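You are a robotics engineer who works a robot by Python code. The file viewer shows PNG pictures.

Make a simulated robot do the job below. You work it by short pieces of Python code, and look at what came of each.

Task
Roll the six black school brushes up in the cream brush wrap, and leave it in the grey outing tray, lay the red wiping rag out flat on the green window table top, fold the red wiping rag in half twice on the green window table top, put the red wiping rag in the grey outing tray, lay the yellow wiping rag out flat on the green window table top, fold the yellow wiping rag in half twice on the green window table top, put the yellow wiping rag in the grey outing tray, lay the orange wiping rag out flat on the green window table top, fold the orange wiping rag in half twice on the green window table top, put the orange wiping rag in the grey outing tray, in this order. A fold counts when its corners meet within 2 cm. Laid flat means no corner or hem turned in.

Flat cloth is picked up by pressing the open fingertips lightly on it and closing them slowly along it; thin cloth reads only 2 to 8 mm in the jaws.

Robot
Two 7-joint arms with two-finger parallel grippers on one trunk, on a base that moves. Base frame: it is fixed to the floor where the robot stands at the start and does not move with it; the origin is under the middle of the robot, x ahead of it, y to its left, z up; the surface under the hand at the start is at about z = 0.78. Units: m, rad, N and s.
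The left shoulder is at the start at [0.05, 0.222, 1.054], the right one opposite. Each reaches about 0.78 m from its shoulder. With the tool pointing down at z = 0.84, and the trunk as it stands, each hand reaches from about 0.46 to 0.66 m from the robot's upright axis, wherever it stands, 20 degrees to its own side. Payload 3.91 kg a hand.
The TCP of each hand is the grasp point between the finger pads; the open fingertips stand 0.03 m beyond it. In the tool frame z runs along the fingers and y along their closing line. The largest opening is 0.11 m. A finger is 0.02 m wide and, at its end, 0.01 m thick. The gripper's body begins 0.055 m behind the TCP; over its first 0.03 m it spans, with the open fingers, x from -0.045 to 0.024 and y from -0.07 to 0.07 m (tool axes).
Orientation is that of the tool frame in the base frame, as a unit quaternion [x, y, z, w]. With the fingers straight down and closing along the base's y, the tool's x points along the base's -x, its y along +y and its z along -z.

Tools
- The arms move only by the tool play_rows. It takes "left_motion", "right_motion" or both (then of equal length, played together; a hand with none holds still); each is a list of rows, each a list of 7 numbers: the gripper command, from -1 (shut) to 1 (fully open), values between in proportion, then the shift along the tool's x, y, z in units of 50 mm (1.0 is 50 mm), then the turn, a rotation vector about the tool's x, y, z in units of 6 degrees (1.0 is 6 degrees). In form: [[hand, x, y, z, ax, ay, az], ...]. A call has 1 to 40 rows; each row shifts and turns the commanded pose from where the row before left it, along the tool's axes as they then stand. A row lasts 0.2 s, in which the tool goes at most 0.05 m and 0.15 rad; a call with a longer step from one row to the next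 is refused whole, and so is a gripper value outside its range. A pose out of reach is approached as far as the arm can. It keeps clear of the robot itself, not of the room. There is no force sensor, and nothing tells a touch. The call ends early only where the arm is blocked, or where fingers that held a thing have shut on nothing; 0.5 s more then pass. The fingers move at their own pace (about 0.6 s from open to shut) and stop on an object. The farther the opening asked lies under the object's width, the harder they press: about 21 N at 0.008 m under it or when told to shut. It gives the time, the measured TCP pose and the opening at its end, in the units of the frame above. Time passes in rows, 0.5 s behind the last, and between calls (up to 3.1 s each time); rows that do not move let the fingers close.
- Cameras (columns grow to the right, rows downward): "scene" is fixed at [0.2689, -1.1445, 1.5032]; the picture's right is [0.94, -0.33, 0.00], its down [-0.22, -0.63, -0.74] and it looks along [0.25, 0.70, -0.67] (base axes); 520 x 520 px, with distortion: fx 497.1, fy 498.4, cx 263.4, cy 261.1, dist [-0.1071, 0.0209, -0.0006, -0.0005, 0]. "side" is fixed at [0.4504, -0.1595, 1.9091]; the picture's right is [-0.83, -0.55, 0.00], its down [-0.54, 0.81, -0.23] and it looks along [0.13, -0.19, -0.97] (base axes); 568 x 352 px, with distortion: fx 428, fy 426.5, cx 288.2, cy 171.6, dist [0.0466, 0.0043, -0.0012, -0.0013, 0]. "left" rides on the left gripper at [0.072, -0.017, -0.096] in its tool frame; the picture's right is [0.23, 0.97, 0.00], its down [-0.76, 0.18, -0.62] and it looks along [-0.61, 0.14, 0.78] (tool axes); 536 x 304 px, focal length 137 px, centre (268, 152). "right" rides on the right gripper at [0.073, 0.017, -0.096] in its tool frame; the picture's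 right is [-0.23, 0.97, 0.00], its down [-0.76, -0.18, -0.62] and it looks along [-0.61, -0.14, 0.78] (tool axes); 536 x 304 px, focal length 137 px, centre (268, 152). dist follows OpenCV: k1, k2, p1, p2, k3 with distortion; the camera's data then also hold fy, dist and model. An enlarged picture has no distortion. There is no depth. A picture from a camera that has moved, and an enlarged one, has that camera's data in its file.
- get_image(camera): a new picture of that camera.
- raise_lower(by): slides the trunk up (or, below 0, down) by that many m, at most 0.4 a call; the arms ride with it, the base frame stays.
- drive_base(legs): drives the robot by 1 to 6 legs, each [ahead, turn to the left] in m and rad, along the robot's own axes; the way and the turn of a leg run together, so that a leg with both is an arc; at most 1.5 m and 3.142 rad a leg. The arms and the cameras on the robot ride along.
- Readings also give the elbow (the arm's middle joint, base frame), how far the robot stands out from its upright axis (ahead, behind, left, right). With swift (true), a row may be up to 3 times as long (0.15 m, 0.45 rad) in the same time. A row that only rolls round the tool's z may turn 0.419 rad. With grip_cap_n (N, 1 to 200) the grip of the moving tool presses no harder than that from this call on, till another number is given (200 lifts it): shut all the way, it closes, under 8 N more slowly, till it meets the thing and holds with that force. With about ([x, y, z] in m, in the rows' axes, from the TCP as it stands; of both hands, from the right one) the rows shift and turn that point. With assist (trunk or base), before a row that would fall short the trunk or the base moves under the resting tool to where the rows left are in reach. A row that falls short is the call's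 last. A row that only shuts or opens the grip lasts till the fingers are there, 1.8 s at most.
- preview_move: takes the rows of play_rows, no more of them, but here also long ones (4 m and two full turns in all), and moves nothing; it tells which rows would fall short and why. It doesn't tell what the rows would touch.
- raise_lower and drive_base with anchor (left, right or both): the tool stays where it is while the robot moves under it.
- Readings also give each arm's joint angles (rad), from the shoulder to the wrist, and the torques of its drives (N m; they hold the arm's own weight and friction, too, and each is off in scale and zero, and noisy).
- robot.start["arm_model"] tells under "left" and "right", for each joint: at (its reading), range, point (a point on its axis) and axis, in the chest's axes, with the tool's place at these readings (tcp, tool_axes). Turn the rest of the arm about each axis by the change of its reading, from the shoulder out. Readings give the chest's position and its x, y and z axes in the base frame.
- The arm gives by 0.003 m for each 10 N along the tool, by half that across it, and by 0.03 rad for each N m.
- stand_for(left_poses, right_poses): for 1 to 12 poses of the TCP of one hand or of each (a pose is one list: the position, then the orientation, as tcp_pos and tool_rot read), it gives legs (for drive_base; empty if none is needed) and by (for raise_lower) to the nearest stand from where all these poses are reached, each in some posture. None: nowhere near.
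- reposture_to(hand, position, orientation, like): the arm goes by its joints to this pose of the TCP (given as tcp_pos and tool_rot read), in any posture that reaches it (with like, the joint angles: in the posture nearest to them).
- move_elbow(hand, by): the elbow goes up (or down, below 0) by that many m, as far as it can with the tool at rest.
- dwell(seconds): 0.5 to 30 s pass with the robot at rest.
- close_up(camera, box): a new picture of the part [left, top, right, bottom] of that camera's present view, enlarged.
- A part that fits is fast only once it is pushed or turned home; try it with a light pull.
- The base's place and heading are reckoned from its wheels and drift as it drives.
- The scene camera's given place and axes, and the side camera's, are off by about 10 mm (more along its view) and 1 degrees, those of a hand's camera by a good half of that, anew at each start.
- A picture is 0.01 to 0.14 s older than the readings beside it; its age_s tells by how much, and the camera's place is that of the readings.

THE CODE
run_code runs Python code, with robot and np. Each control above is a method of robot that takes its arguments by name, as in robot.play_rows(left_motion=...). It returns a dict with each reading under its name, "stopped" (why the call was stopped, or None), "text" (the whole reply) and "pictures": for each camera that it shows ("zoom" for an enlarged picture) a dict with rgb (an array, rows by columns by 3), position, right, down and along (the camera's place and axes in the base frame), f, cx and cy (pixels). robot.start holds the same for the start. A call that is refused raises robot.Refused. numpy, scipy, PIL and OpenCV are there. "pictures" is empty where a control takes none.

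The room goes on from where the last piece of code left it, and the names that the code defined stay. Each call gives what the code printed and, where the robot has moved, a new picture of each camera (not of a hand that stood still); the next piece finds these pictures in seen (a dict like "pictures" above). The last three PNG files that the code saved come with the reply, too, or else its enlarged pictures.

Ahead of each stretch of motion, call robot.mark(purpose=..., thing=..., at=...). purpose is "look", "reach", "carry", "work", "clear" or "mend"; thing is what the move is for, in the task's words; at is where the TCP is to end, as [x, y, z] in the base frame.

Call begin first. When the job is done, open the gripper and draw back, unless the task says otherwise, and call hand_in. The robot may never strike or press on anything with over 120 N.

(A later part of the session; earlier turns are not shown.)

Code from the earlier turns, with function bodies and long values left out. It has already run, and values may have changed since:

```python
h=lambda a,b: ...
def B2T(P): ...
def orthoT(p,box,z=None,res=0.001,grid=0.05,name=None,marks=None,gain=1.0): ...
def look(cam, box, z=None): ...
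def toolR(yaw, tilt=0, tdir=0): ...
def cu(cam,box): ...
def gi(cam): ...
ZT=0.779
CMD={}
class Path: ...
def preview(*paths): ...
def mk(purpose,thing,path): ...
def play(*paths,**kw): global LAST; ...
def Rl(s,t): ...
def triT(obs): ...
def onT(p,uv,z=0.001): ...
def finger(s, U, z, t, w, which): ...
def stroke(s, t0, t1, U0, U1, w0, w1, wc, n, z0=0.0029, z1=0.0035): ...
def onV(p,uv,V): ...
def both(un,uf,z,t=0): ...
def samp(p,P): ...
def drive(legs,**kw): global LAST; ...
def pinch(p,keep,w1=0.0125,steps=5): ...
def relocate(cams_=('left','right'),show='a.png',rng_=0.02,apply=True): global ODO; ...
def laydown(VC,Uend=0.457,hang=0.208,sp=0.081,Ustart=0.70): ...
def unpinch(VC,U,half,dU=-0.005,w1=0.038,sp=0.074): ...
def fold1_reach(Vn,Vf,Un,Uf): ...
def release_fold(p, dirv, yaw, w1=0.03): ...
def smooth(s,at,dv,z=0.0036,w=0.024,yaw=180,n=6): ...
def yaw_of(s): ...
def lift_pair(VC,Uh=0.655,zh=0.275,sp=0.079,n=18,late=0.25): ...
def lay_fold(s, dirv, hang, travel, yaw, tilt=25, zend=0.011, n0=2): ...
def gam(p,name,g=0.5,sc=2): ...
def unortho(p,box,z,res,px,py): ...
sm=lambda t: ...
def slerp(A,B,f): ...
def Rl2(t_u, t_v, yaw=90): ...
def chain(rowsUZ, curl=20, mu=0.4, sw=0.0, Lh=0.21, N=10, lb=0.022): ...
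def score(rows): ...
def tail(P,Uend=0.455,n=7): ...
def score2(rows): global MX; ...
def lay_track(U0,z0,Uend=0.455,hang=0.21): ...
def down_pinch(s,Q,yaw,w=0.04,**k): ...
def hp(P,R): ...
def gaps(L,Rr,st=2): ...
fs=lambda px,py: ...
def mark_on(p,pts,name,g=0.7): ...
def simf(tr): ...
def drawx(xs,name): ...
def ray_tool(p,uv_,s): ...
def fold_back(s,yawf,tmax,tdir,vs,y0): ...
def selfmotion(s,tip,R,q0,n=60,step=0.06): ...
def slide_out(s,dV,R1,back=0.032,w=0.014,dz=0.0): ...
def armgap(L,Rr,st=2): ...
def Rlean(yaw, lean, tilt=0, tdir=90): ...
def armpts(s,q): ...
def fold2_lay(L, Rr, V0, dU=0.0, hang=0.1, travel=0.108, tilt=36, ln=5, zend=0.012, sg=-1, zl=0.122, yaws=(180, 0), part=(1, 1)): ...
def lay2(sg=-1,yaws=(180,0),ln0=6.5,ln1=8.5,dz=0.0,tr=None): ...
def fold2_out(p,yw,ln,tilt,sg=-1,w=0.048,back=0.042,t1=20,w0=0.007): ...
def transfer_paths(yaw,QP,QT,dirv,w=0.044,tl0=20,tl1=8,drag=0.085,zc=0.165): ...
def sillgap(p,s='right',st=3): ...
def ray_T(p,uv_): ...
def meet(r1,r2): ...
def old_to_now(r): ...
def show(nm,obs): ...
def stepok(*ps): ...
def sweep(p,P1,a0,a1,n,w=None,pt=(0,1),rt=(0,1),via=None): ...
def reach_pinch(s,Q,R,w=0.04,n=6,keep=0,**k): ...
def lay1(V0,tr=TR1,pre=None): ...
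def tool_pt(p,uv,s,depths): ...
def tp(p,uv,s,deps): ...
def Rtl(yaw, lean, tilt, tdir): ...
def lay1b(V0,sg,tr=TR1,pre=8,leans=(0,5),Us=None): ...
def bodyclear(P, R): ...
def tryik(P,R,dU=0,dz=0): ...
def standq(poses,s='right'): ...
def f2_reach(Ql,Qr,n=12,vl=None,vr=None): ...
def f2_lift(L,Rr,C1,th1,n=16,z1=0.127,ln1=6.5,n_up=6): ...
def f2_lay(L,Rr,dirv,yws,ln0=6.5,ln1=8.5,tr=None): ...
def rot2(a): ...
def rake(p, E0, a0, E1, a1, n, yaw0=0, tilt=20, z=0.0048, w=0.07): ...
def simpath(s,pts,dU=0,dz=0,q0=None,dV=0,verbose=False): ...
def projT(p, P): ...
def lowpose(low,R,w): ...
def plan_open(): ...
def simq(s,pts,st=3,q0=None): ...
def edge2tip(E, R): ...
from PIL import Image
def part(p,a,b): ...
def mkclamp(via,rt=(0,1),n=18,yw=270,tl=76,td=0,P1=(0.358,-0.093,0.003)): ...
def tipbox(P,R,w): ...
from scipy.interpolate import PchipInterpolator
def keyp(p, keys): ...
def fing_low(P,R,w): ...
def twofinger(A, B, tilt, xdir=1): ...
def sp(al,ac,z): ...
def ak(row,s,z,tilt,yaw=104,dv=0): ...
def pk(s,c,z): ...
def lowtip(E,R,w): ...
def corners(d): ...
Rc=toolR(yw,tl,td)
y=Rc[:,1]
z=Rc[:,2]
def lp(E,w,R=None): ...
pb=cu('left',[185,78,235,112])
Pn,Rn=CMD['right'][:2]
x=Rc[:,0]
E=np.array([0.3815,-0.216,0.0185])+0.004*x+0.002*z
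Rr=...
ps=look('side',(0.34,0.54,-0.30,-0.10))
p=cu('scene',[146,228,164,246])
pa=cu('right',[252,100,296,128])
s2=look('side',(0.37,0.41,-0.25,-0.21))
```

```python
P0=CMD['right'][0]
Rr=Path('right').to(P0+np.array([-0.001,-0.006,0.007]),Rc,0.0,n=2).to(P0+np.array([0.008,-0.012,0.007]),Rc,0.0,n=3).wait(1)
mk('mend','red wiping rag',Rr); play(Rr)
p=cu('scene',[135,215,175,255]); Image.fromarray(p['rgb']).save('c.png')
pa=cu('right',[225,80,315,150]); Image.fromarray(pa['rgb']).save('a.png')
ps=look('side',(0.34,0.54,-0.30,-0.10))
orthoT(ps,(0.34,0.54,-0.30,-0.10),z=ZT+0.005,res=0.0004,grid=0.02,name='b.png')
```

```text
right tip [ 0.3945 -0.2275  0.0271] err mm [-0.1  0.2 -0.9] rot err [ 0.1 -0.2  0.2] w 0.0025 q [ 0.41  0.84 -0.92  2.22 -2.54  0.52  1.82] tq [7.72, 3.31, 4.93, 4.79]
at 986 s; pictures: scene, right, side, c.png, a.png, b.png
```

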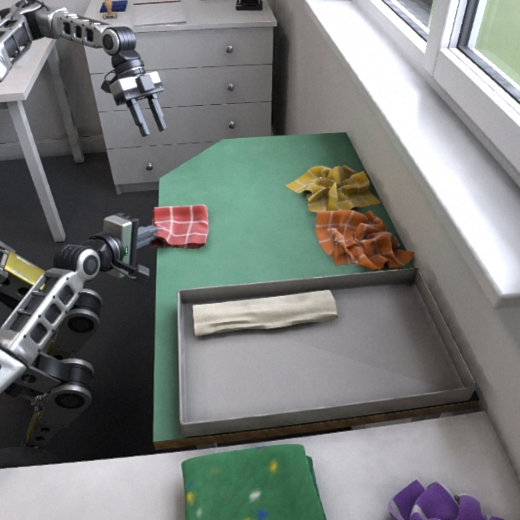

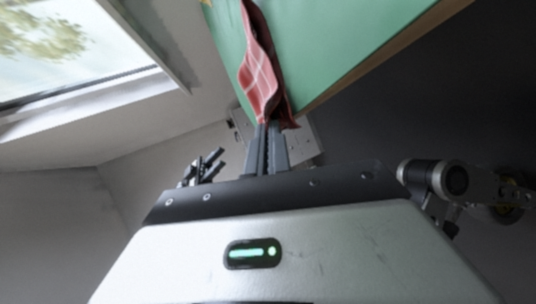

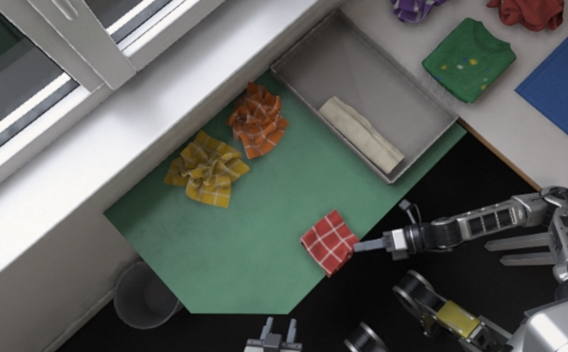

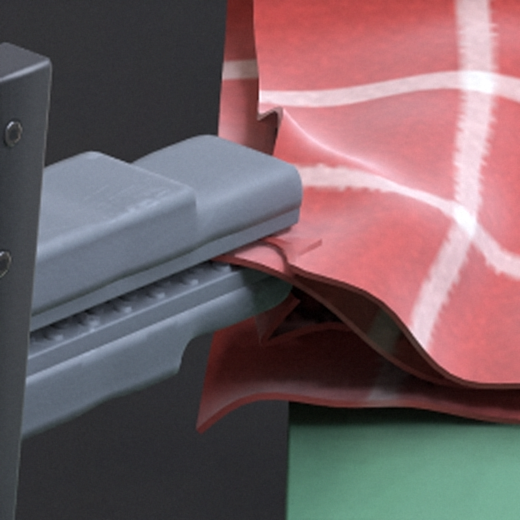

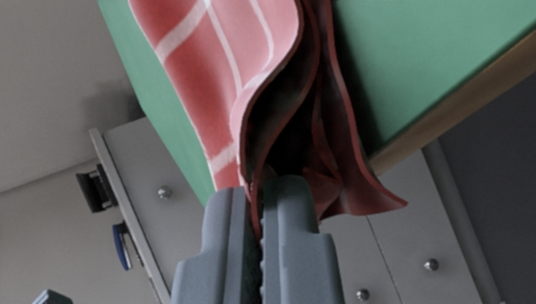

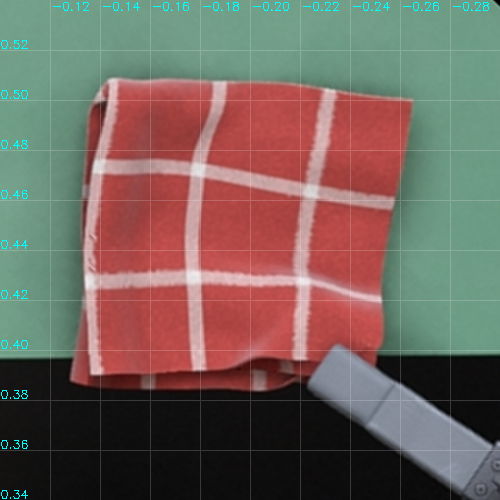

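```python
P0=CMD['right'][0]; E=P0+0.001*y
Rr=Path('right').add(lp(E,0.014),Rc,0.016).add(lp(E,0.026),Rc,0.026)
Rr.to(lp(E+np.array([-0.018,-0.026,-0.004]),0.034),Rc,0.034,n=4).to(lp(np.array([0.362,-0.272,0.004]),0.044),Rc,0.044,n=3)
mk('mend','red wiping rag',Rr); play(Rr)
p=cu('scene',[140,218,176,254]); Image.fromarray(p['rgb']).save('c.png')
pa=cu('right',[235,80,305,135]); Image.fromarray(pa['rgb']).save('a.png')
ps=look('side',(0.34,0.54,-0.30,-0.10))
orthoT(ps,(0.34,0.54,-0.30,-0.10),z=ZT+0.005,res=0.0004,grid=0.02,name='b.png')
```

```text
right tip [ 0.367  -0.2648  0.0242] err mm [ 0.3  0.4 -0.2] rot err [ 0.1 -0.3  0.1] w 0.0437 q [ 0.3   1.03 -0.88  2.31 -2.55  0.4   1.84] tq [6.68, 4.98, 4.55, 4.63]
at 988 s; pictures: scene, right, side, c.png, a.png, b.png
```

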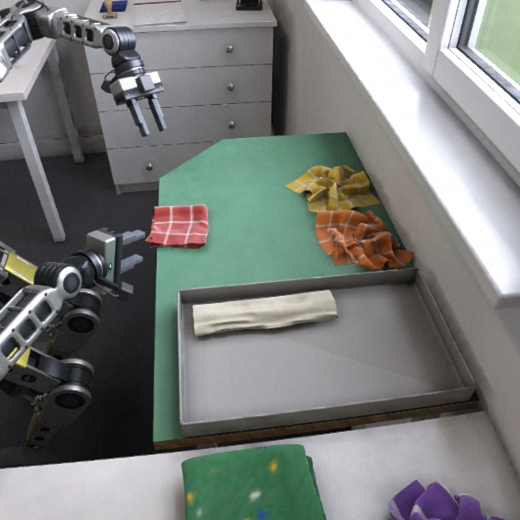

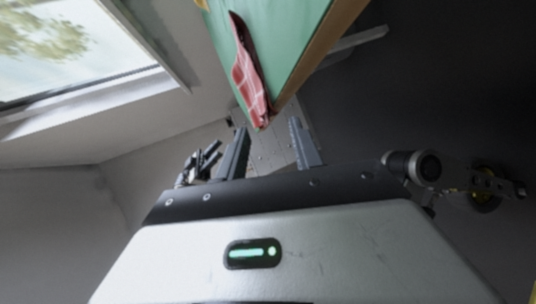

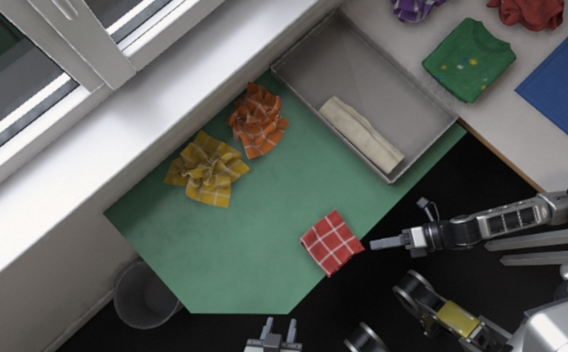

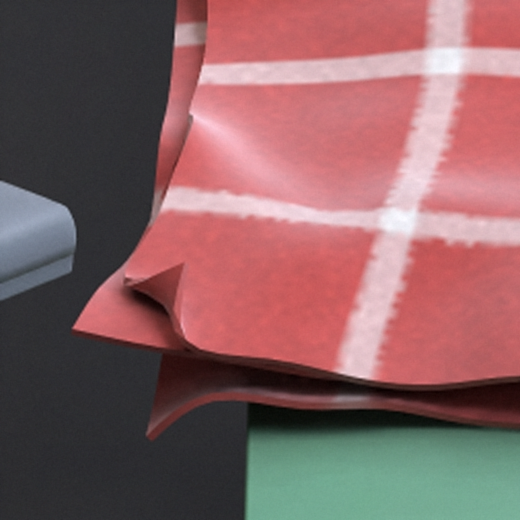

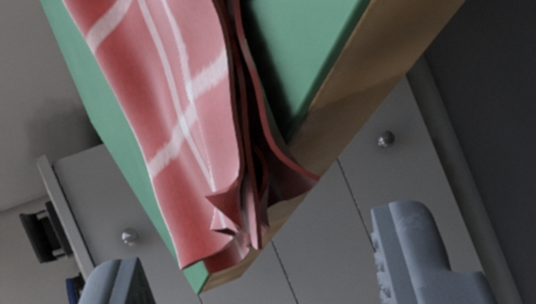

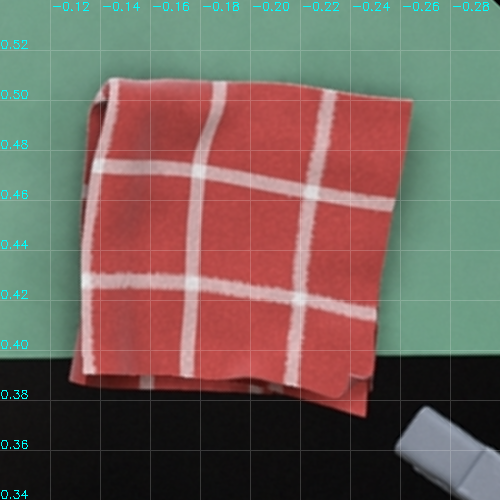

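```python
p=cu('scene',[144,232,162,250]); gam(p,'c.png',0.55,1)
pa=cu('right',[256,96,286,128]); gam(pa,'a.png',0.5,1)
pb=cu('left',[188,82,218,106]); gam(pb,'b.png',0.5,1)
```

```text
at 988 s; pictures: c.png, a.png, b.png
```

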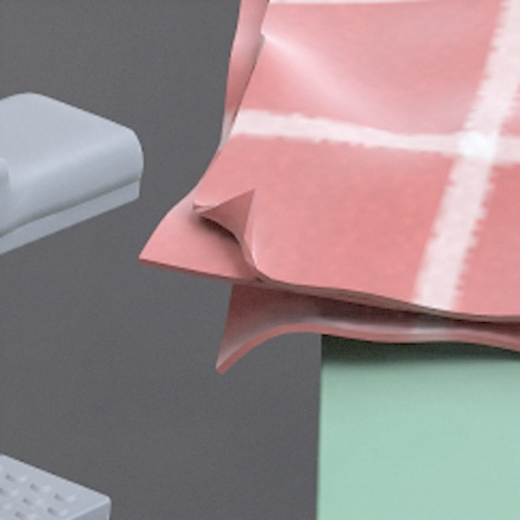

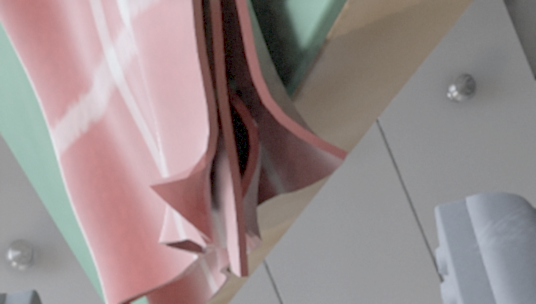

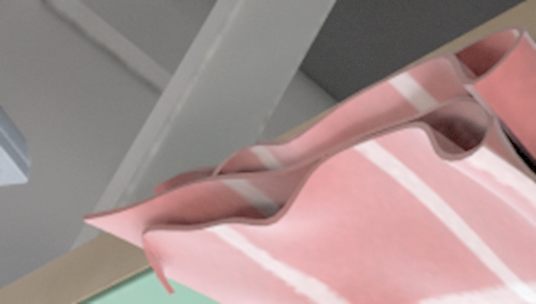

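```python
s2=look('side',(0.37,0.41,-0.265,-0.225)); Image.fromarray(s2['rgb']).save('a.png')
print('tip',triT([(p,(253,189)),(pa,(152,187)),(pb,(171,293))]))
print('hem end',triT([(p,(196,208)),(pa,(160,243)),(pb,(146,232))]))
print('edge end',triT([(p,(258,272)),(pa,(208,165))]))
print('c2',triT([(p,(139,259)),(pa,(240,276)),(pb,(85,219))]))
print('c4',triT([(p,(219,371)),(pa,(346,157))]))
```

```text
tip (array([ 0.3912, -0.2375,  0.0237]), array([0.0007, 0.001 , 0.0014]))
hem end (array([ 0.3829, -0.234 ,  0.0208]), array([0.0023, 0.0053, 0.0041]))
edge end (array([ 0.3909, -0.2477,  0.0179]), array([0.0014, 0.0014]))
c2 (array([ 0.3748, -0.2441,  0.0185]), array([0.0008, 0.0013, 0.0017]))
c4 (array([ 0.3841, -0.2509,  0.0022]), array([0.0004, 0.0004]))
at 988 s; pictures: a.png
```

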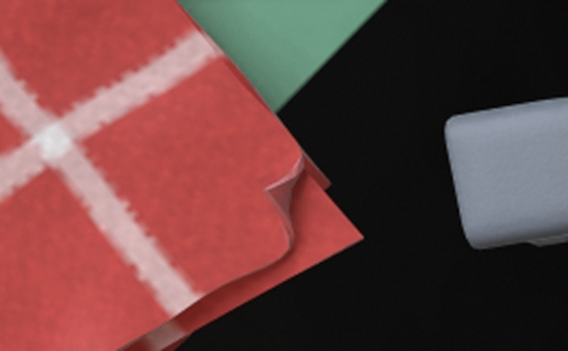

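```python
RLp=toolR(100,32,-80); PLp=lowtip((0.455,-0.168,0.0048),RLp,0.03)
L=Path('left'); sweep(L,PLp+np.array([0,0.004,0.03]),(135,35,-60),(100,32,-80),10,w=0.03,via=np.array([0.44,-0.10,0.09]))
L.to(PLp,RLp,0.03,n=4)
RW=toolR(-72)
Rr=Path('right'); sweep(Rr,np.array([0.407,-0.234,0.034]),(-35,68,55),(-72,0,55),14,w=0.0,via=np.array([0.375,-0.26,0.075]))
L1=L; R1=Rr
print(stepok(L,Rr),simpath('left',L.pts)[0],simpath('right',Rr.pts)[0]); armgap(L,Rr,2)
print([np.round(min(f[1] for f in fing_low(*x)),3) for x in Rr.pts],[np.round(x[0][:2],3) for x in Rr.pts[::2]])
r=preview(L,Rr); print(r['text'][:100])
```

```text
max step 0.118 0.033
True [] []
(0, 317, (0.21)) (2, 285, (0.21)) (4, 213, (0.19)) (6, 139, (0.16)) (8, 87, (0.15)) (10, 44, (0.14)) (12, 25, (0.12)) (14, 21, (0.11))
[ 1.72  0.57 -2.02  1.67  1.96 -0.68 -0.53] [ 1.14  0.25 -1.09  1.67 -1.98  1.94  2.5 ]
[np.float64(-0.005), np.float64(-0.003), np.float64(0.002), np.float64(0.01), np.float64(0.018), np.float64(0.027), np.float64(0.034), np.float64(0.039), np.float64(0.042), np.float64(0.043), np.float64(0.042), np.float64(0.04), np.float64(0.037), np.float64(0.035), np.float64(0.034)] [array([ 0.367, -0.265]), array([ 0.368, -0.265]), array([ 0.371, -0.262]), array([ 0.377, -0.258]), array([ 0.385, -0.251]), array([ 0.395, -0.243]), array([ 0.404, -0.237]), array([ 0.407, -0.234])]
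14 rows: every row is in reach
every row is in reach
at 988 s; pictures: scene, side
```

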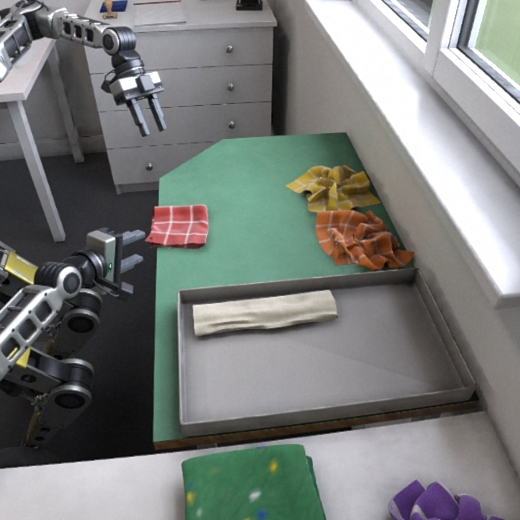

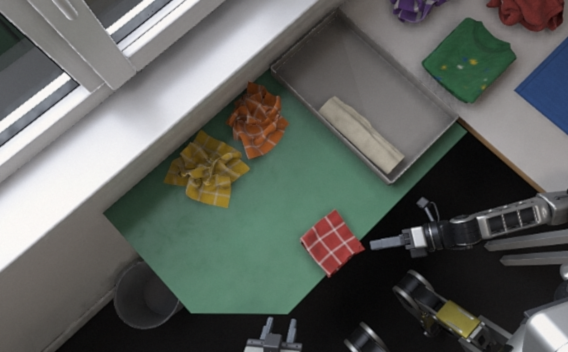

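```python
RLp=toolR(100,42,-80); PLp=lowtip((0.452,-0.162,0.0048),RLp,0.03)
L=Path('left'); sweep(L,PLp+np.array([0,0.004,0.03]),(135,35,-60),(100,42,-80),10,w=0.03,via=np.array([0.44,-0.10,0.09]))
L.to(PLp,RLp,0.03,n=4)
Rr=R1
Rr.to(np.array([0.407,-0.234,0.0125]),RW,0.0,n=3).to(np.array([0.384,-0.244,0.0105]),RW,0.0,n=5)
L.wait(len(Rr.pts)-len(L.pts))
print(stepok(L,Rr),simpath('left',L.pts)[0],simpath('right',Rr.pts)[0],bodyclear(PLp,RLp)); armgap(L,Rr,3)
r=preview(L,Rr); print(r['text'][:100])
if 'every row' in r['text']:
    mk('mend','red wiping rag',Rr); play(L,Rr)
    p=cu('scene',[138,215,178,255]); Image.fromarray(p['rgb']).save('c.png')
    pa=cu('right',[225,95,315,155]); Image.fromarray(pa['rgb']).save('a.png')
```

```text
max step 0.118 0.032
True [] [] 0.0321213063957982
(0, 317, (0.21)) (3, 255, (0.2)) (6, 151, (0.16)) (9, 82, (0.14)) (12, 49, (0.12)) (15, 39, (0.11)) (18, 42, (0.11)) (21, 48, (0.09)) (22, 49, (0.11))
[ 1.62  0.7  -1.97  1.72  2.05 -0.57 -0.72] [ 1.07  0.31 -1.12  1.78 -2.01  1.92  2.55]
22 rows: every row is in reach
every row is in reach
left tip [ 0.4538 -0.1689  0.0109] err mm [ 0.5  0.5 -0.6] rot err [-0.  -0.4 -0.3] w 0.0304 q [ 1.61  0.7  -1.96  1.71  2.05 -0.57 -0.73] tq [10.82, -0.19, 4.87, 0.13]
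right tip [ 0.3841 -0.244   0.0101] err mm [ 0.1  0.  -0.4] rot err [ 0.3 -0.2  0.2] w 0.0 q [ 1.21  0.37 -1.29  1.78 -1.88  1.77  2.6 ] tq [12.31, 0.15, 5.87, 2.23]
at 993 s; pictures: scene, right, left, side, c.png, a.png
```

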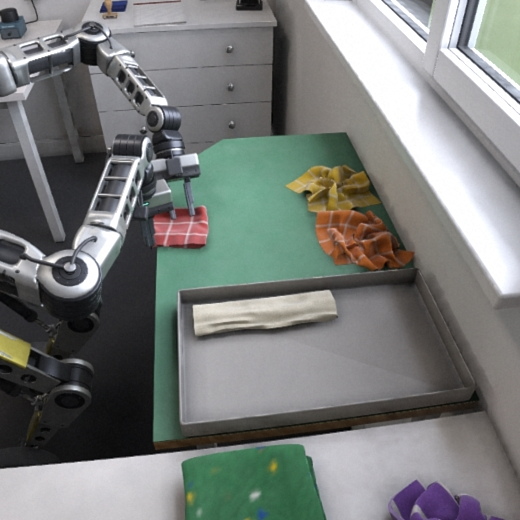

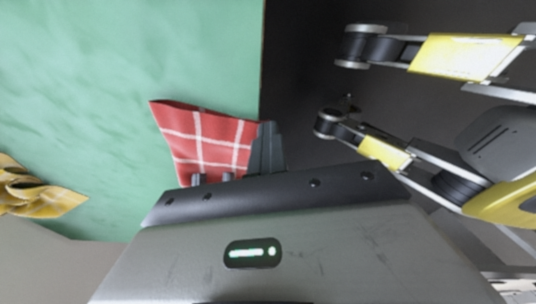

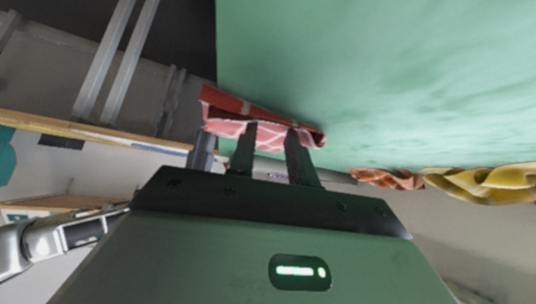

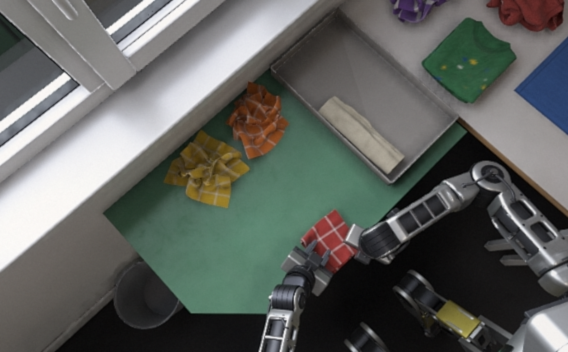

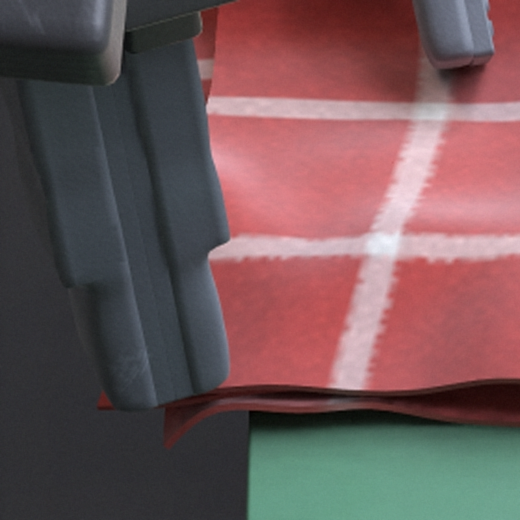

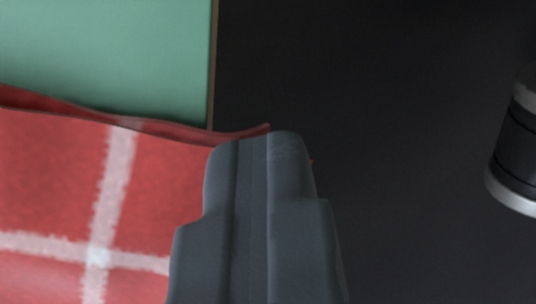

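```python
Rr=Path('right').to(np.array([0.3765,-0.2455,0.006]),RW,0.0,n=2).to(np.array([0.3765,-0.2455,-0.013]),RW,0.0,n=4).wait(5)
mk('mend','red wiping rag',Rr); play(Rr)
p=cu('scene',[138,220,178,260]); Image.fromarray(p['rgb']).save('c.png')
pa=cu('right',[225,95,315,155]); Image.fromarray(pa['rgb']).save('a.png')
```

```text
right tip [ 0.3766 -0.2458 -0.0134] err mm [ 0.1 -0.3 -0.4] rot err [ 0.3 -0.2  0.2] w 0.0 q [ 1.17  0.38 -1.32  1.8  -1.92  1.73  2.61] tq [12.55, -0.35, 5.86, 2.42]
at 995 s; pictures: scene, right, side, c.png, a.png
```

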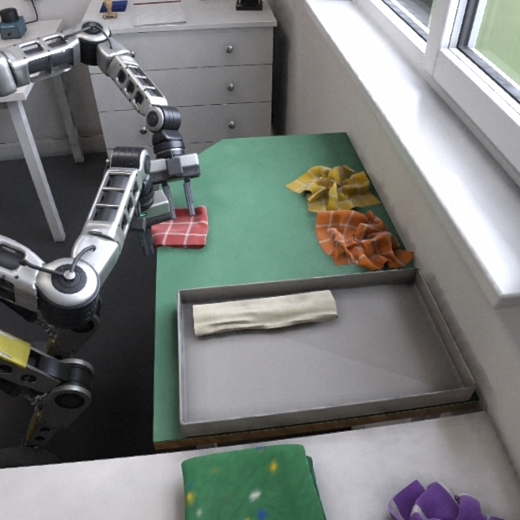

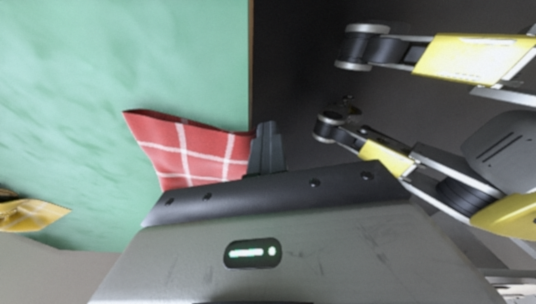

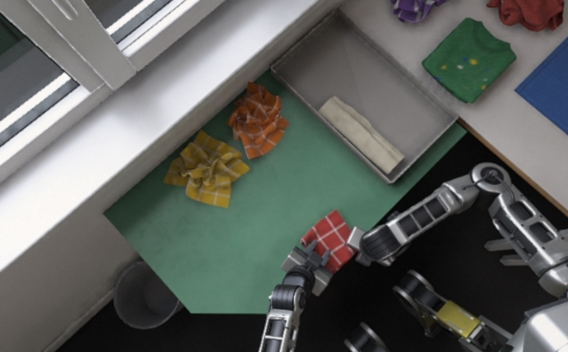

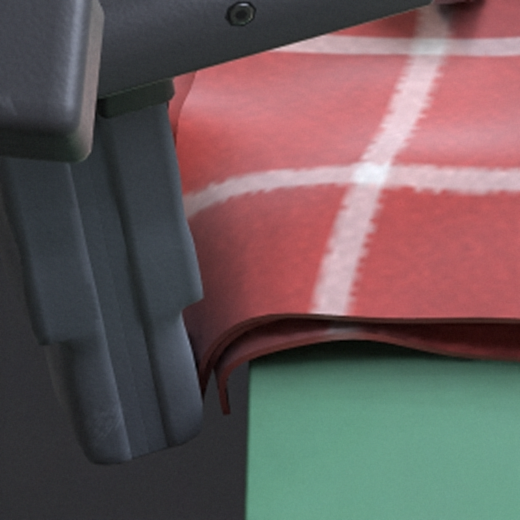

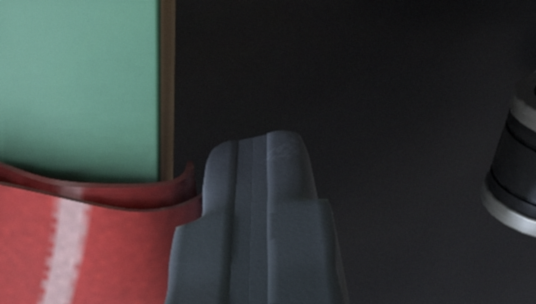

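```python
Rr=Path('right').to(np.array([0.357,-0.255,-0.010]),RW,0.0,n=3)
sweep(Rr,np.array([0.358,-0.272,0.014]),(-72,0,55),(-35,68,55),13,w=0.046)
L=Path('left').wait(2).to(PLp+np.array([0,0.006,0.03]),RLp,0.03,n=3)
sweep(L,np.array([0.40,0.02,0.12]),(100,42,-80),(135,35,-60),9,w=0.04)
L.wait(len(Rr.pts)-len(L.pts))
print(stepok(L,Rr),simpath('left',L.pts)[0],simpath('right',Rr.pts)[0]); armgap(L,Rr,4)
r=preview(L,Rr); print(r['text'][:100])
if 'every row' in r['text']:
    mk('clear','red wiping rag',Rr); play(L,Rr)
    p=cu('scene',[142,230,166,254]); gam(p,'c.png',0.7,1)
    pa=cu('right',[240,85,300,130]); gam(pa,'a.png',0.6,1)
    s2=look('side',(0.36,0.42,-0.275,-0.215)); Image.fromarray(s2['rgb']).save('b.png')
```

```text
max step 0.127 0.034
True [] []
(0, 50, (0.11)) (4, 69, (0.13)) (8, 142, (0.15)) (12, 279, (0.2)) (16, 328, (0.21))
[ 2.14  1.33 -2.11  2.08  1.93 -0.96 -0.17] [ 0.43  1.11 -1.09  2.31 -2.82  0.31  2.15]
16 rows: every row is in reach
every row is in reach
left tip [0.4005 0.0201 0.119 ] err mm [ 0.5  0.1 -1. ] rot err [-0.2 -0.4 -0.1] w 0.0406 q [ 2.13  1.34 -2.09  2.08  1.93 -0.96 -0.18] tq [6.96, -3.88, 5.65, -0.51]
right tip [ 0.3579 -0.2722  0.0131] err mm [-0.1 -0.2 -0.9] rot err [ 0.2 -0.1  0. ] w 0.0459 q [ 0.41  1.11 -1.06  2.31 -2.79  0.31  2.11] tq [6.45, 4.1, 4.67, 4.59]
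at 999 s; pictures: scene, right, left, side, c.png, a.png, b.png
```

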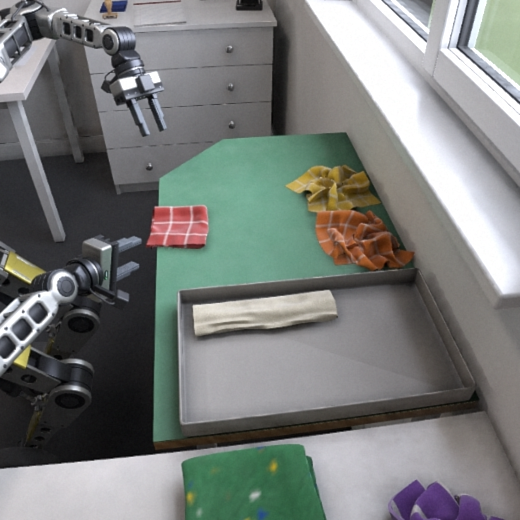

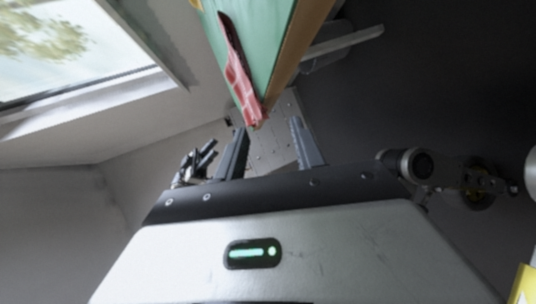

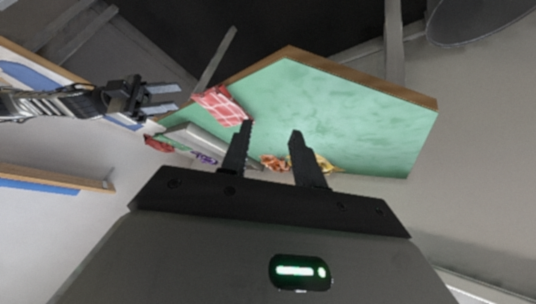

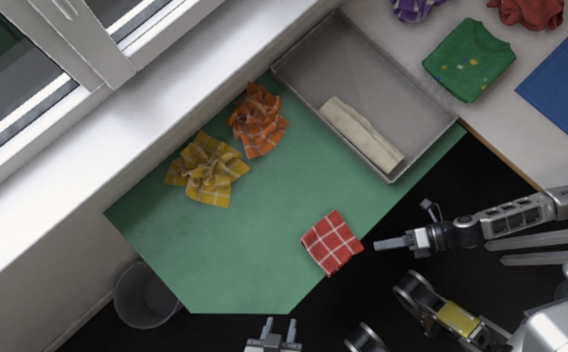

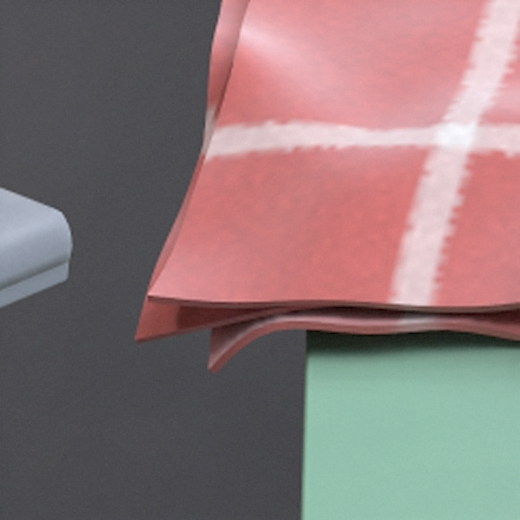

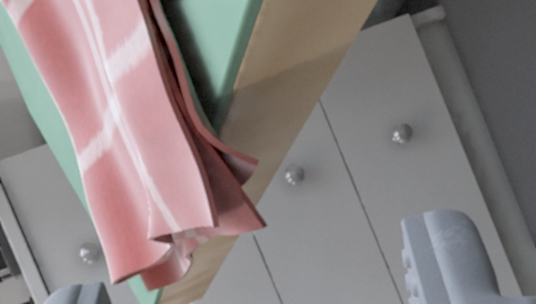

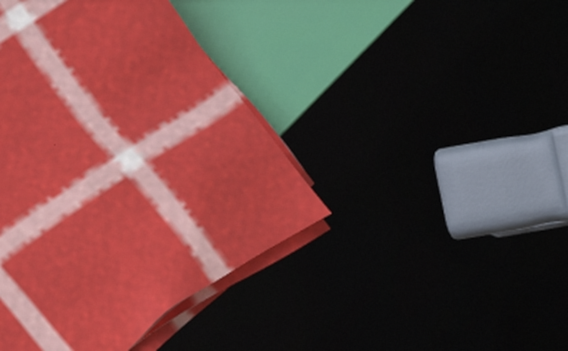

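```python
C=corners({'c1':[(p,(148,296)),(pa,(215,226)),(s2,(331,214))],'c2':[(p,(135,340)),(pa,(266,227)),(s2,(330,229))],'c4':[(p,(212,372)),(pa,(257,161)),(s2,(313,184))]})
print(onV(pa,(241,184),-0.243), onV(pa,(241,184),-0.24))
ps=look('side',(0.34,0.54,-0.30,-0.10))
orthoT(ps,(0.34,0.54,-0.30,-0.10),z=ZT+0.005,res=0.0004,grid=0.02,name='b.png')
```

```text
c1 [ 0.3775 -0.2456  0.0103] [0.0007 0.0007 0.0006]
c2 [ 0.3742 -0.2443  0.001 ] [0.0005 0.0005 0.0005]
c4 [ 0.3848 -0.2497 -0.001 ] [0.0008 0.0009 0.0009]
{'c1c2': (10, 4), 'c1c4': (14, 8), 'c2c4': (12, 12)}
[[0.384  0.0024]] [[0.3847 0.0016]]
at 999 s; pictures: b.png
```

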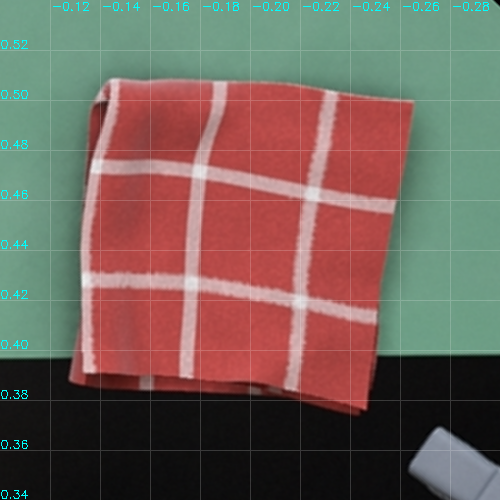

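```python
def up_(E,w,R=None):
    R=Rc if R is None else R; yy=R[:,1] if R[2,1]<0 else -R[:,1]
    return np.array(E)+w/2*yy
w=0.066
Rr=Path('right').to(up_((0.38,-0.25,0.036),w),Rc,w,n=3).to(up_((0.414,-0.226,0.020),w),Rc,w,n=4)
Rr.to(up_((0.415,-0.226,0.0045),w),Rc,w,n=3).wait(1).to(up_((0.402,-0.228,0.0045),w),Rc,w,n=4).wait(1)
Rr.to(up_((0.399,-0.228,0.018),w),Rc,w,n=2).to(up_((0.390,-0.226,0.026),0.05),Rc,0.05,n=2)
for P_,R_,w_ in Rr.pts:
    c=tipbox(P_,R_,w_); lo=c[np.argsort(c[:,2])[:4]]
    print(np.round(P_,3),round(w_,3),'lower finger maxU',np.round(lo[:,0].max(),3),'top z',np.round(lo[:,2].max(),3))
print(simpath('right',Rr.pts)[0])
# thickness of the table top from the hand camera
pr=gi('right')
for uv in [(292,20),(308,22),(327,25)]:
    o,d=ray_T(pr,uv); t=(0.396-o[0])/d[0]; print(uv,np.round(o+t*d,3))
```

```text
[ 0.358 -0.272  0.014] 0.046 lower finger maxU 0.361 top z -0.007
[ 0.362 -0.269  0.012] 0.053 lower finger maxU 0.365 top z -0.013
[ 0.369 -0.264  0.008] 0.059 lower finger maxU 0.37 top z -0.02
[ 0.373 -0.26   0.005] 0.066 lower finger maxU 0.374 top z -0.025
[ 0.379 -0.255  0.002] 0.066 lower finger maxU 0.381 top z -0.028
[ 0.39  -0.248 -0.003] 0.066 lower finger maxU 0.391 top z -0.033
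[ 0.4   -0.241 -0.008] 0.066 lower finger maxU 0.401 top z -0.038
[ 0.407 -0.236 -0.011] 0.066 lower finger maxU 0.408 top z -0.041
[ 0.407 -0.236 -0.015] 0.066 lower finger maxU 0.408 top z -0.046
[ 0.408 -0.236 -0.022] 0.066 lower finger maxU 0.409 top z -0.052
[ 0.408 -0.236 -0.026] 0.066 lower finger maxU 0.409 top z -0.057
[ 0.408 -0.236 -0.026] 0.066 lower finger maxU 0.409 top z -0.057
[ 0.405 -0.237 -0.026] 0.066 lower finger maxU 0.407 top z -0.057
[ 0.401 -0.237 -0.026] 0.066 lower finger maxU 0.403 top z -0.057
[ 0.397 -0.238 -0.026] 0.066 lower finger maxU 0.399 top z -0.057
[ 0.395 -0.238 -0.026] 0.066 lower finger maxU 0.396 top z -0.057
[ 0.395 -0.238 -0.026] 0.066 lower finger maxU 0.396 top z -0.057
[ 0.393 -0.238 -0.019] 0.066 lower finger maxU 0.395 top z -0.05
[ 0.392 -0.238 -0.013] 0.066 lower finger maxU 0.393 top z -0.043
[ 0.388 -0.236 -0.005] 0.058 lower finger maxU 0.39 top z -0.032
[ 0.385 -0.234  0.003] 0.05 lower finger maxU 0.387 top z -0.02
[]
(292, 20) [ 0.396 -0.356  0.002]
(308, 22) [ 0.396 -0.352 -0.009]
(327, 25) [ 0.396 -0.346 -0.025]
at 999 s; pictures: none, as the robot has not moved
```

```python
w=0.044
T0=np.array([0.3895,-0.2275,0.007])
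Rr=Path('right').to(np.array([0.372,-0.252,0.009]),Rc,w,n=2).to(T0,Rc,w,n=4)
for P_,R_,w_ in Rr.pts[-2:]:
    c=tipbox(P_,R_,w_); lo=c[np.argsort(c[:,2])[:4]]
    print(np.round(P_,3),round(w_,3),'lower finger maxU',np.round(lo[:,0].max(),4),'top z',np.round(lo[:,2].max(),3))
mk('reach','red wiping rag',Rr); play(Rr)
p=cu('scene',[138,222,174,258]); gam(p,'c.png',0.7,1)
pa=cu('right',[235,85,315,145]); gam(pa,'a.png',0.6,1)
```

```text
[ 0.386 -0.232  0.007] 0.044 lower finger maxU 0.3896 top z -0.013
[ 0.39  -0.228  0.007] 0.044 lower finger maxU 0.393 top z -0.013
right tip [ 0.3896 -0.2274  0.0066] err mm [ 0.1  0.1 -0.4] rot err [0.2 0.  0. ] w 0.0428 q [ 0.37  0.84 -0.94  2.19 -2.59  0.47  1.82] tq [7.56, 2.64, 4.89, 4.45]
at 1001 s; pictures: scene, right, side, c.png, a.png
```

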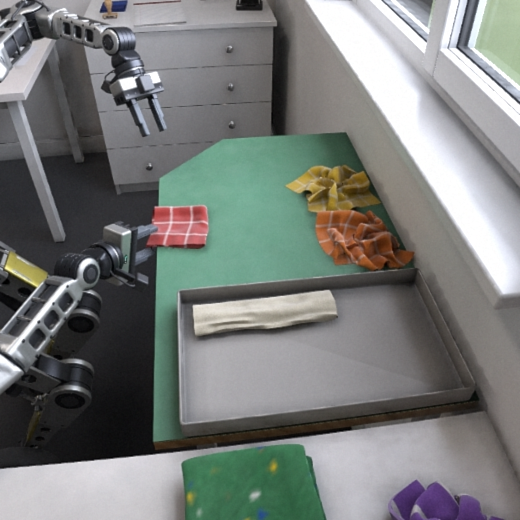

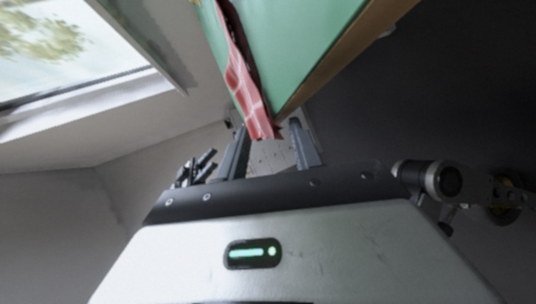

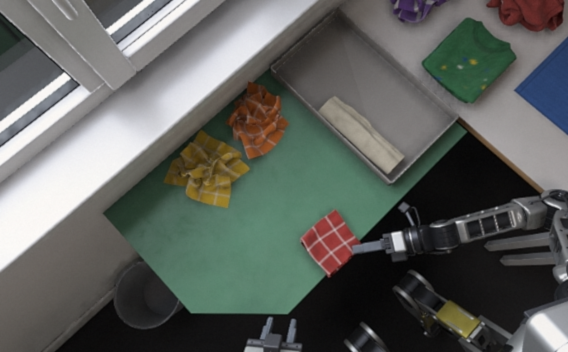

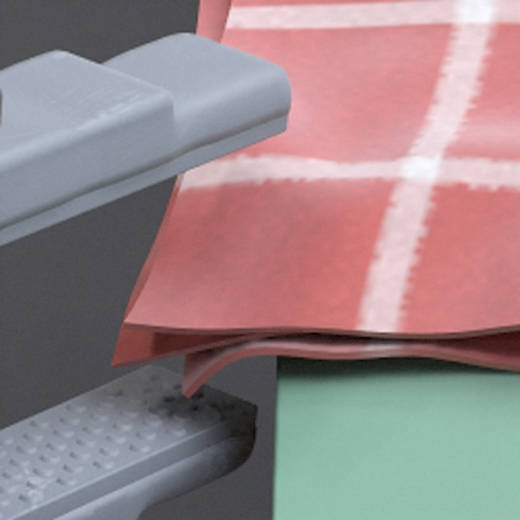

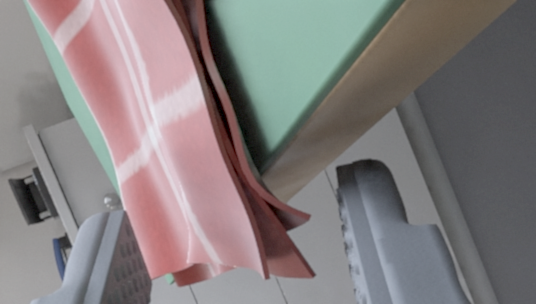

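```python
Rr=Path('right')
Rr.add(lp((0.3868,-0.2305,-0.008),0.036),Rc,0.036).add(lp((0.3872,-0.230,-0.002),0.026),Rc,0.026).add(lp((0.3872,-0.230,0.003),0.016),Rc,0.016).add(lp((0.3878,-0.230,0.006),0.008),Rc,0.0).wait(2)
mk('reach','red wiping rag',Rr); play(Rr)
p=cu('scene',[138,222,174,258]); gam(p,'c.png',0.7,1)
pa=cu('right',[235,85,315,145]); gam(pa,'a.png',0.6,1)
s2=look('side',(0.36,0.42,-0.275,-0.205)); Image.fromarray(s2['rgb']).save('b.png')
```

```text
right tip [ 0.3889 -0.2291  0.0097] err mm [ 0.2 -0.3  0. ] rot err [ 0.2 -0.   0.1] w 0.0043 q [ 0.37  0.85 -0.93  2.2  -2.58  0.48  1.82] tq [7.63, 3.36, 4.56, 4.65]
at 1002 s; pictures: scene, right, side, c.png, a.png, b.png
```

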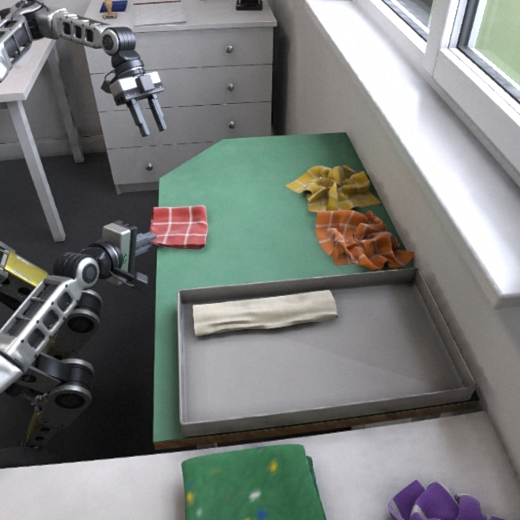

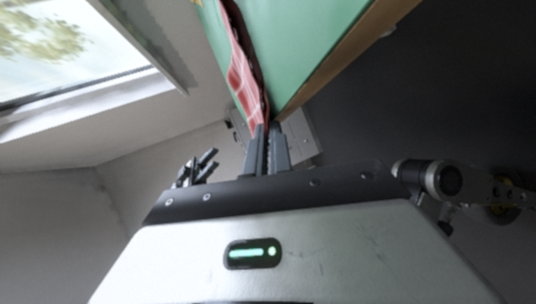

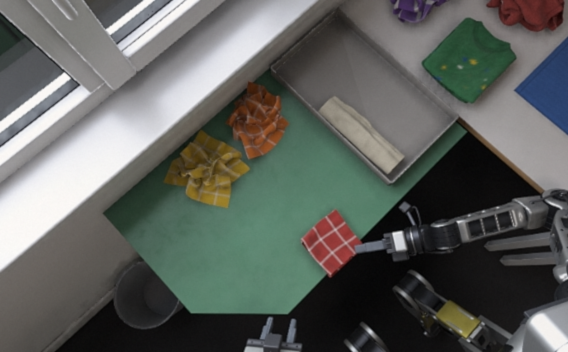

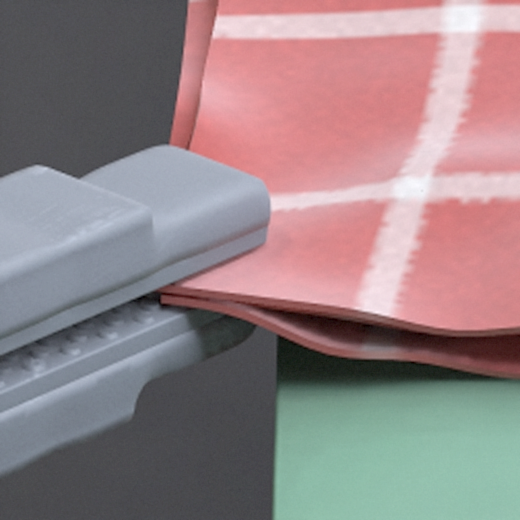

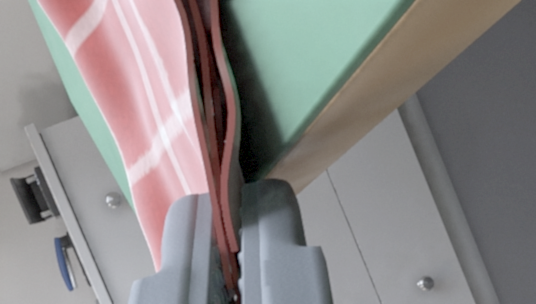

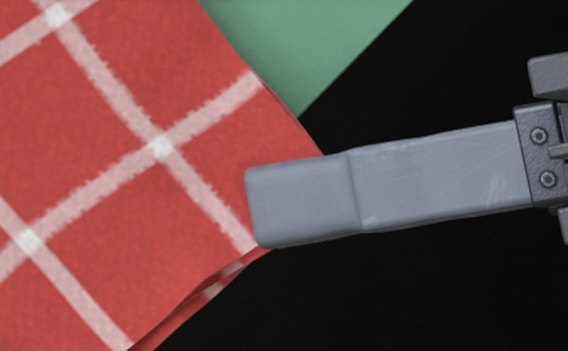

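```python
from scipy.spatial.transform import Rotation as Rot
def Rpk(head,pitch,R0=Rc.copy(),h0=40.0,p0=22.0):
    k=np.array([-np.sin(np.radians(h0)),np.cos(np.radians(h0)),0])
    return Rot.from_euler('z',head-h0,degrees=True).as_matrix()@Rot.from_rotvec(k*np.radians(pitch-p0)).as_matrix()@R0
def keyk(p,keys,f=None):
    f=f or Rpk
    K=np.array(keys,float); f_=PchipInterpolator(K[:,0],K[:,1:],axis=0)
    for i in range(1,int(K[-1,0])+1):
        k=f_(i); p.add(k[:3].copy(),f(k[3],k[4]),float(k[5]))
    return p
P0=CMD['right'][0]
Rr=Path('right')
keyk(Rr,[(0,*P0,40,22,0),(3,0.394,-0.227,0.035,40,34,0),(6,0.409,-0.218,0.08,40,49,0),(9,0.428,-0.208,0.13,39,62,0),(12,0.443,-0.208,0.175,36,70,0),(16,0.45,-0.225,0.21,30,73,0)])
bad,Q=simpath('right',Rr.pts); print(bad,stepok(Rr),np.round(Q[-1],2),np.round(Rr.pts[-1][1],2))
L=Path('left').wait(len(Rr.pts)-1); armgap(L,Rr,4)
r=preview(Rr); print(r['text'][:100])
if 'every row' in r['text']:
    mk('carry','red wiping rag',Rr); play(Rr)
    p=cu('scene',[110,130,240,260]); Image.fromarray(p['rgb']).save('c.png')
    gam(gi('right'),'a.png',0.7,2); gam(gi('left'),'b.png',0.7,2)
```

```text
max step 0.091 0.021
[] True [ 1.45  0.34 -0.91  1.6  -1.67  1.82  2.11] [[ 0.62 -0.77  0.12]
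 [-0.76 -0.56  0.34]
 [-0.2  -0.3  -0.93]]
(0, 287, (0.21)) (4, 250, (0.21)) (8, 216, (0.21)) (12, 219, (0.21)) (16, 244, (0.21))
[ 2.13  1.33 -2.09  2.08  1.93 -0.96 -0.17] [ 1.45  0.34 -0.91  1.6  -1.67  1.82  2.11]
16 rows: every row is in reach
every row is in reach
right tip [ 0.4505 -0.2258  0.2096] err mm [ 0.5 -0.8 -0.4] rot err [-0.2 -0.3  0.1] w 0.0043 q [ 1.52  0.38 -1.    1.6  -1.6   1.74  2.12] tq [14.4, -0.43, 6.31, 0.7]
at 1006 s; pictures: scene, right, side, c.png, a.png, b.png
```

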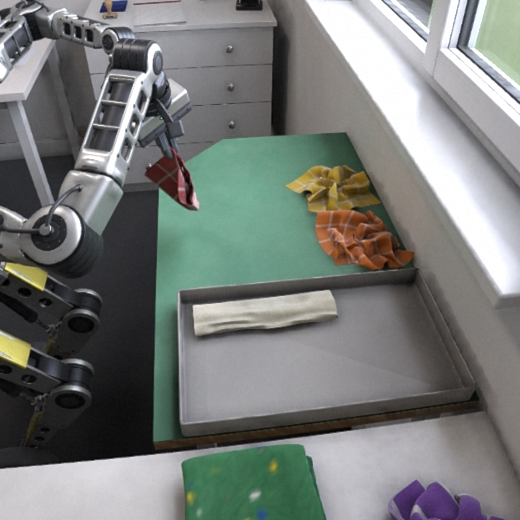

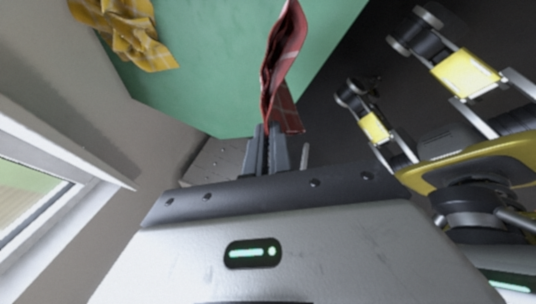

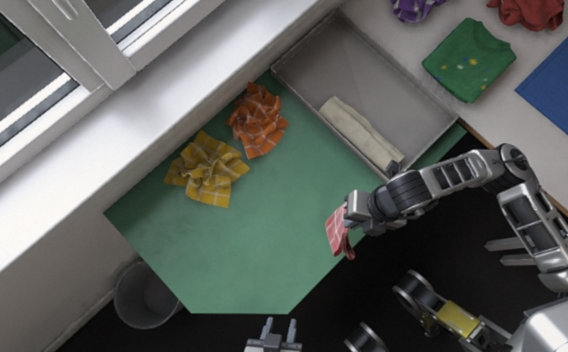

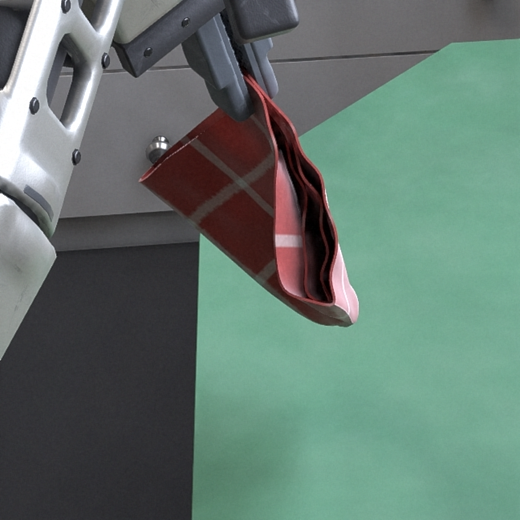

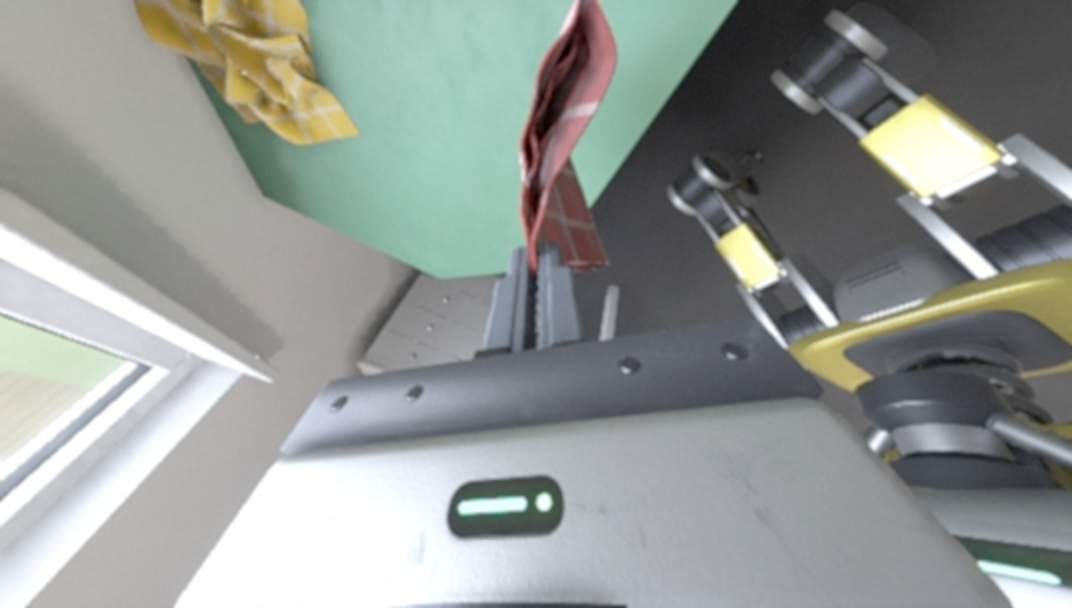

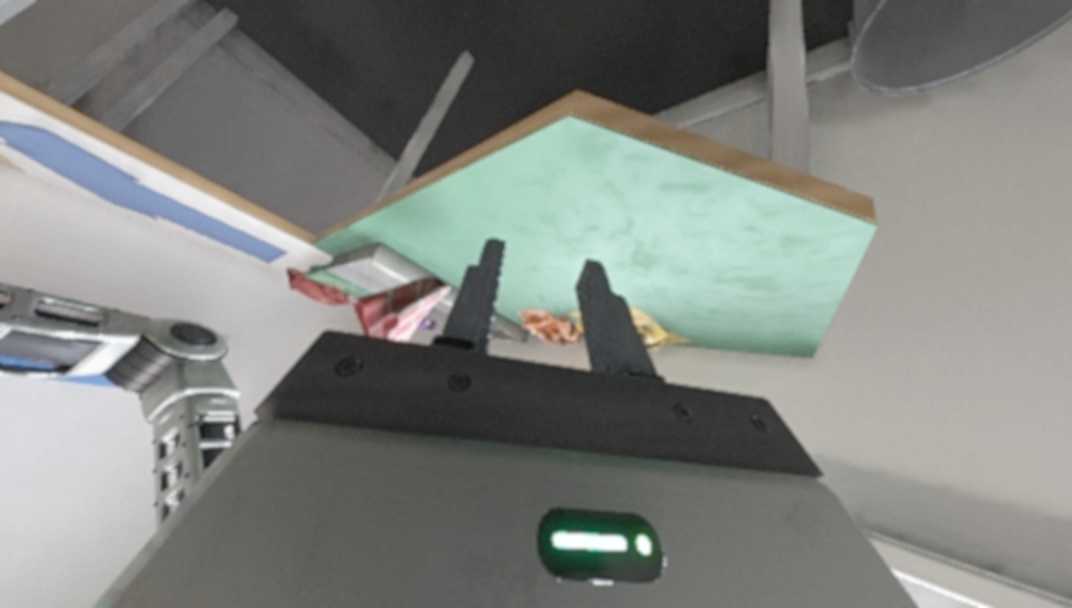

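```python
s2=cu('side',[305,190,385,270]); Image.fromarray(s2['rgb']).save('a.png')
pr=gi('right'); pl=gi('left')
print('spine end',triT([(p,(139,180)),(pr,h(608,264))]))
print('open-fold corner',triT([(p,(322,303)),(pr,h(590,-8))]))
```

```text
spine end (array([ 0.39  , -0.1899,  0.1456]), array([0.0004, 0.0004]))
open-fold corner (array([ 0.4808, -0.3115,  0.1521]), array([0.0012, 0.0012]))
at 1006 s; pictures: a.png
```

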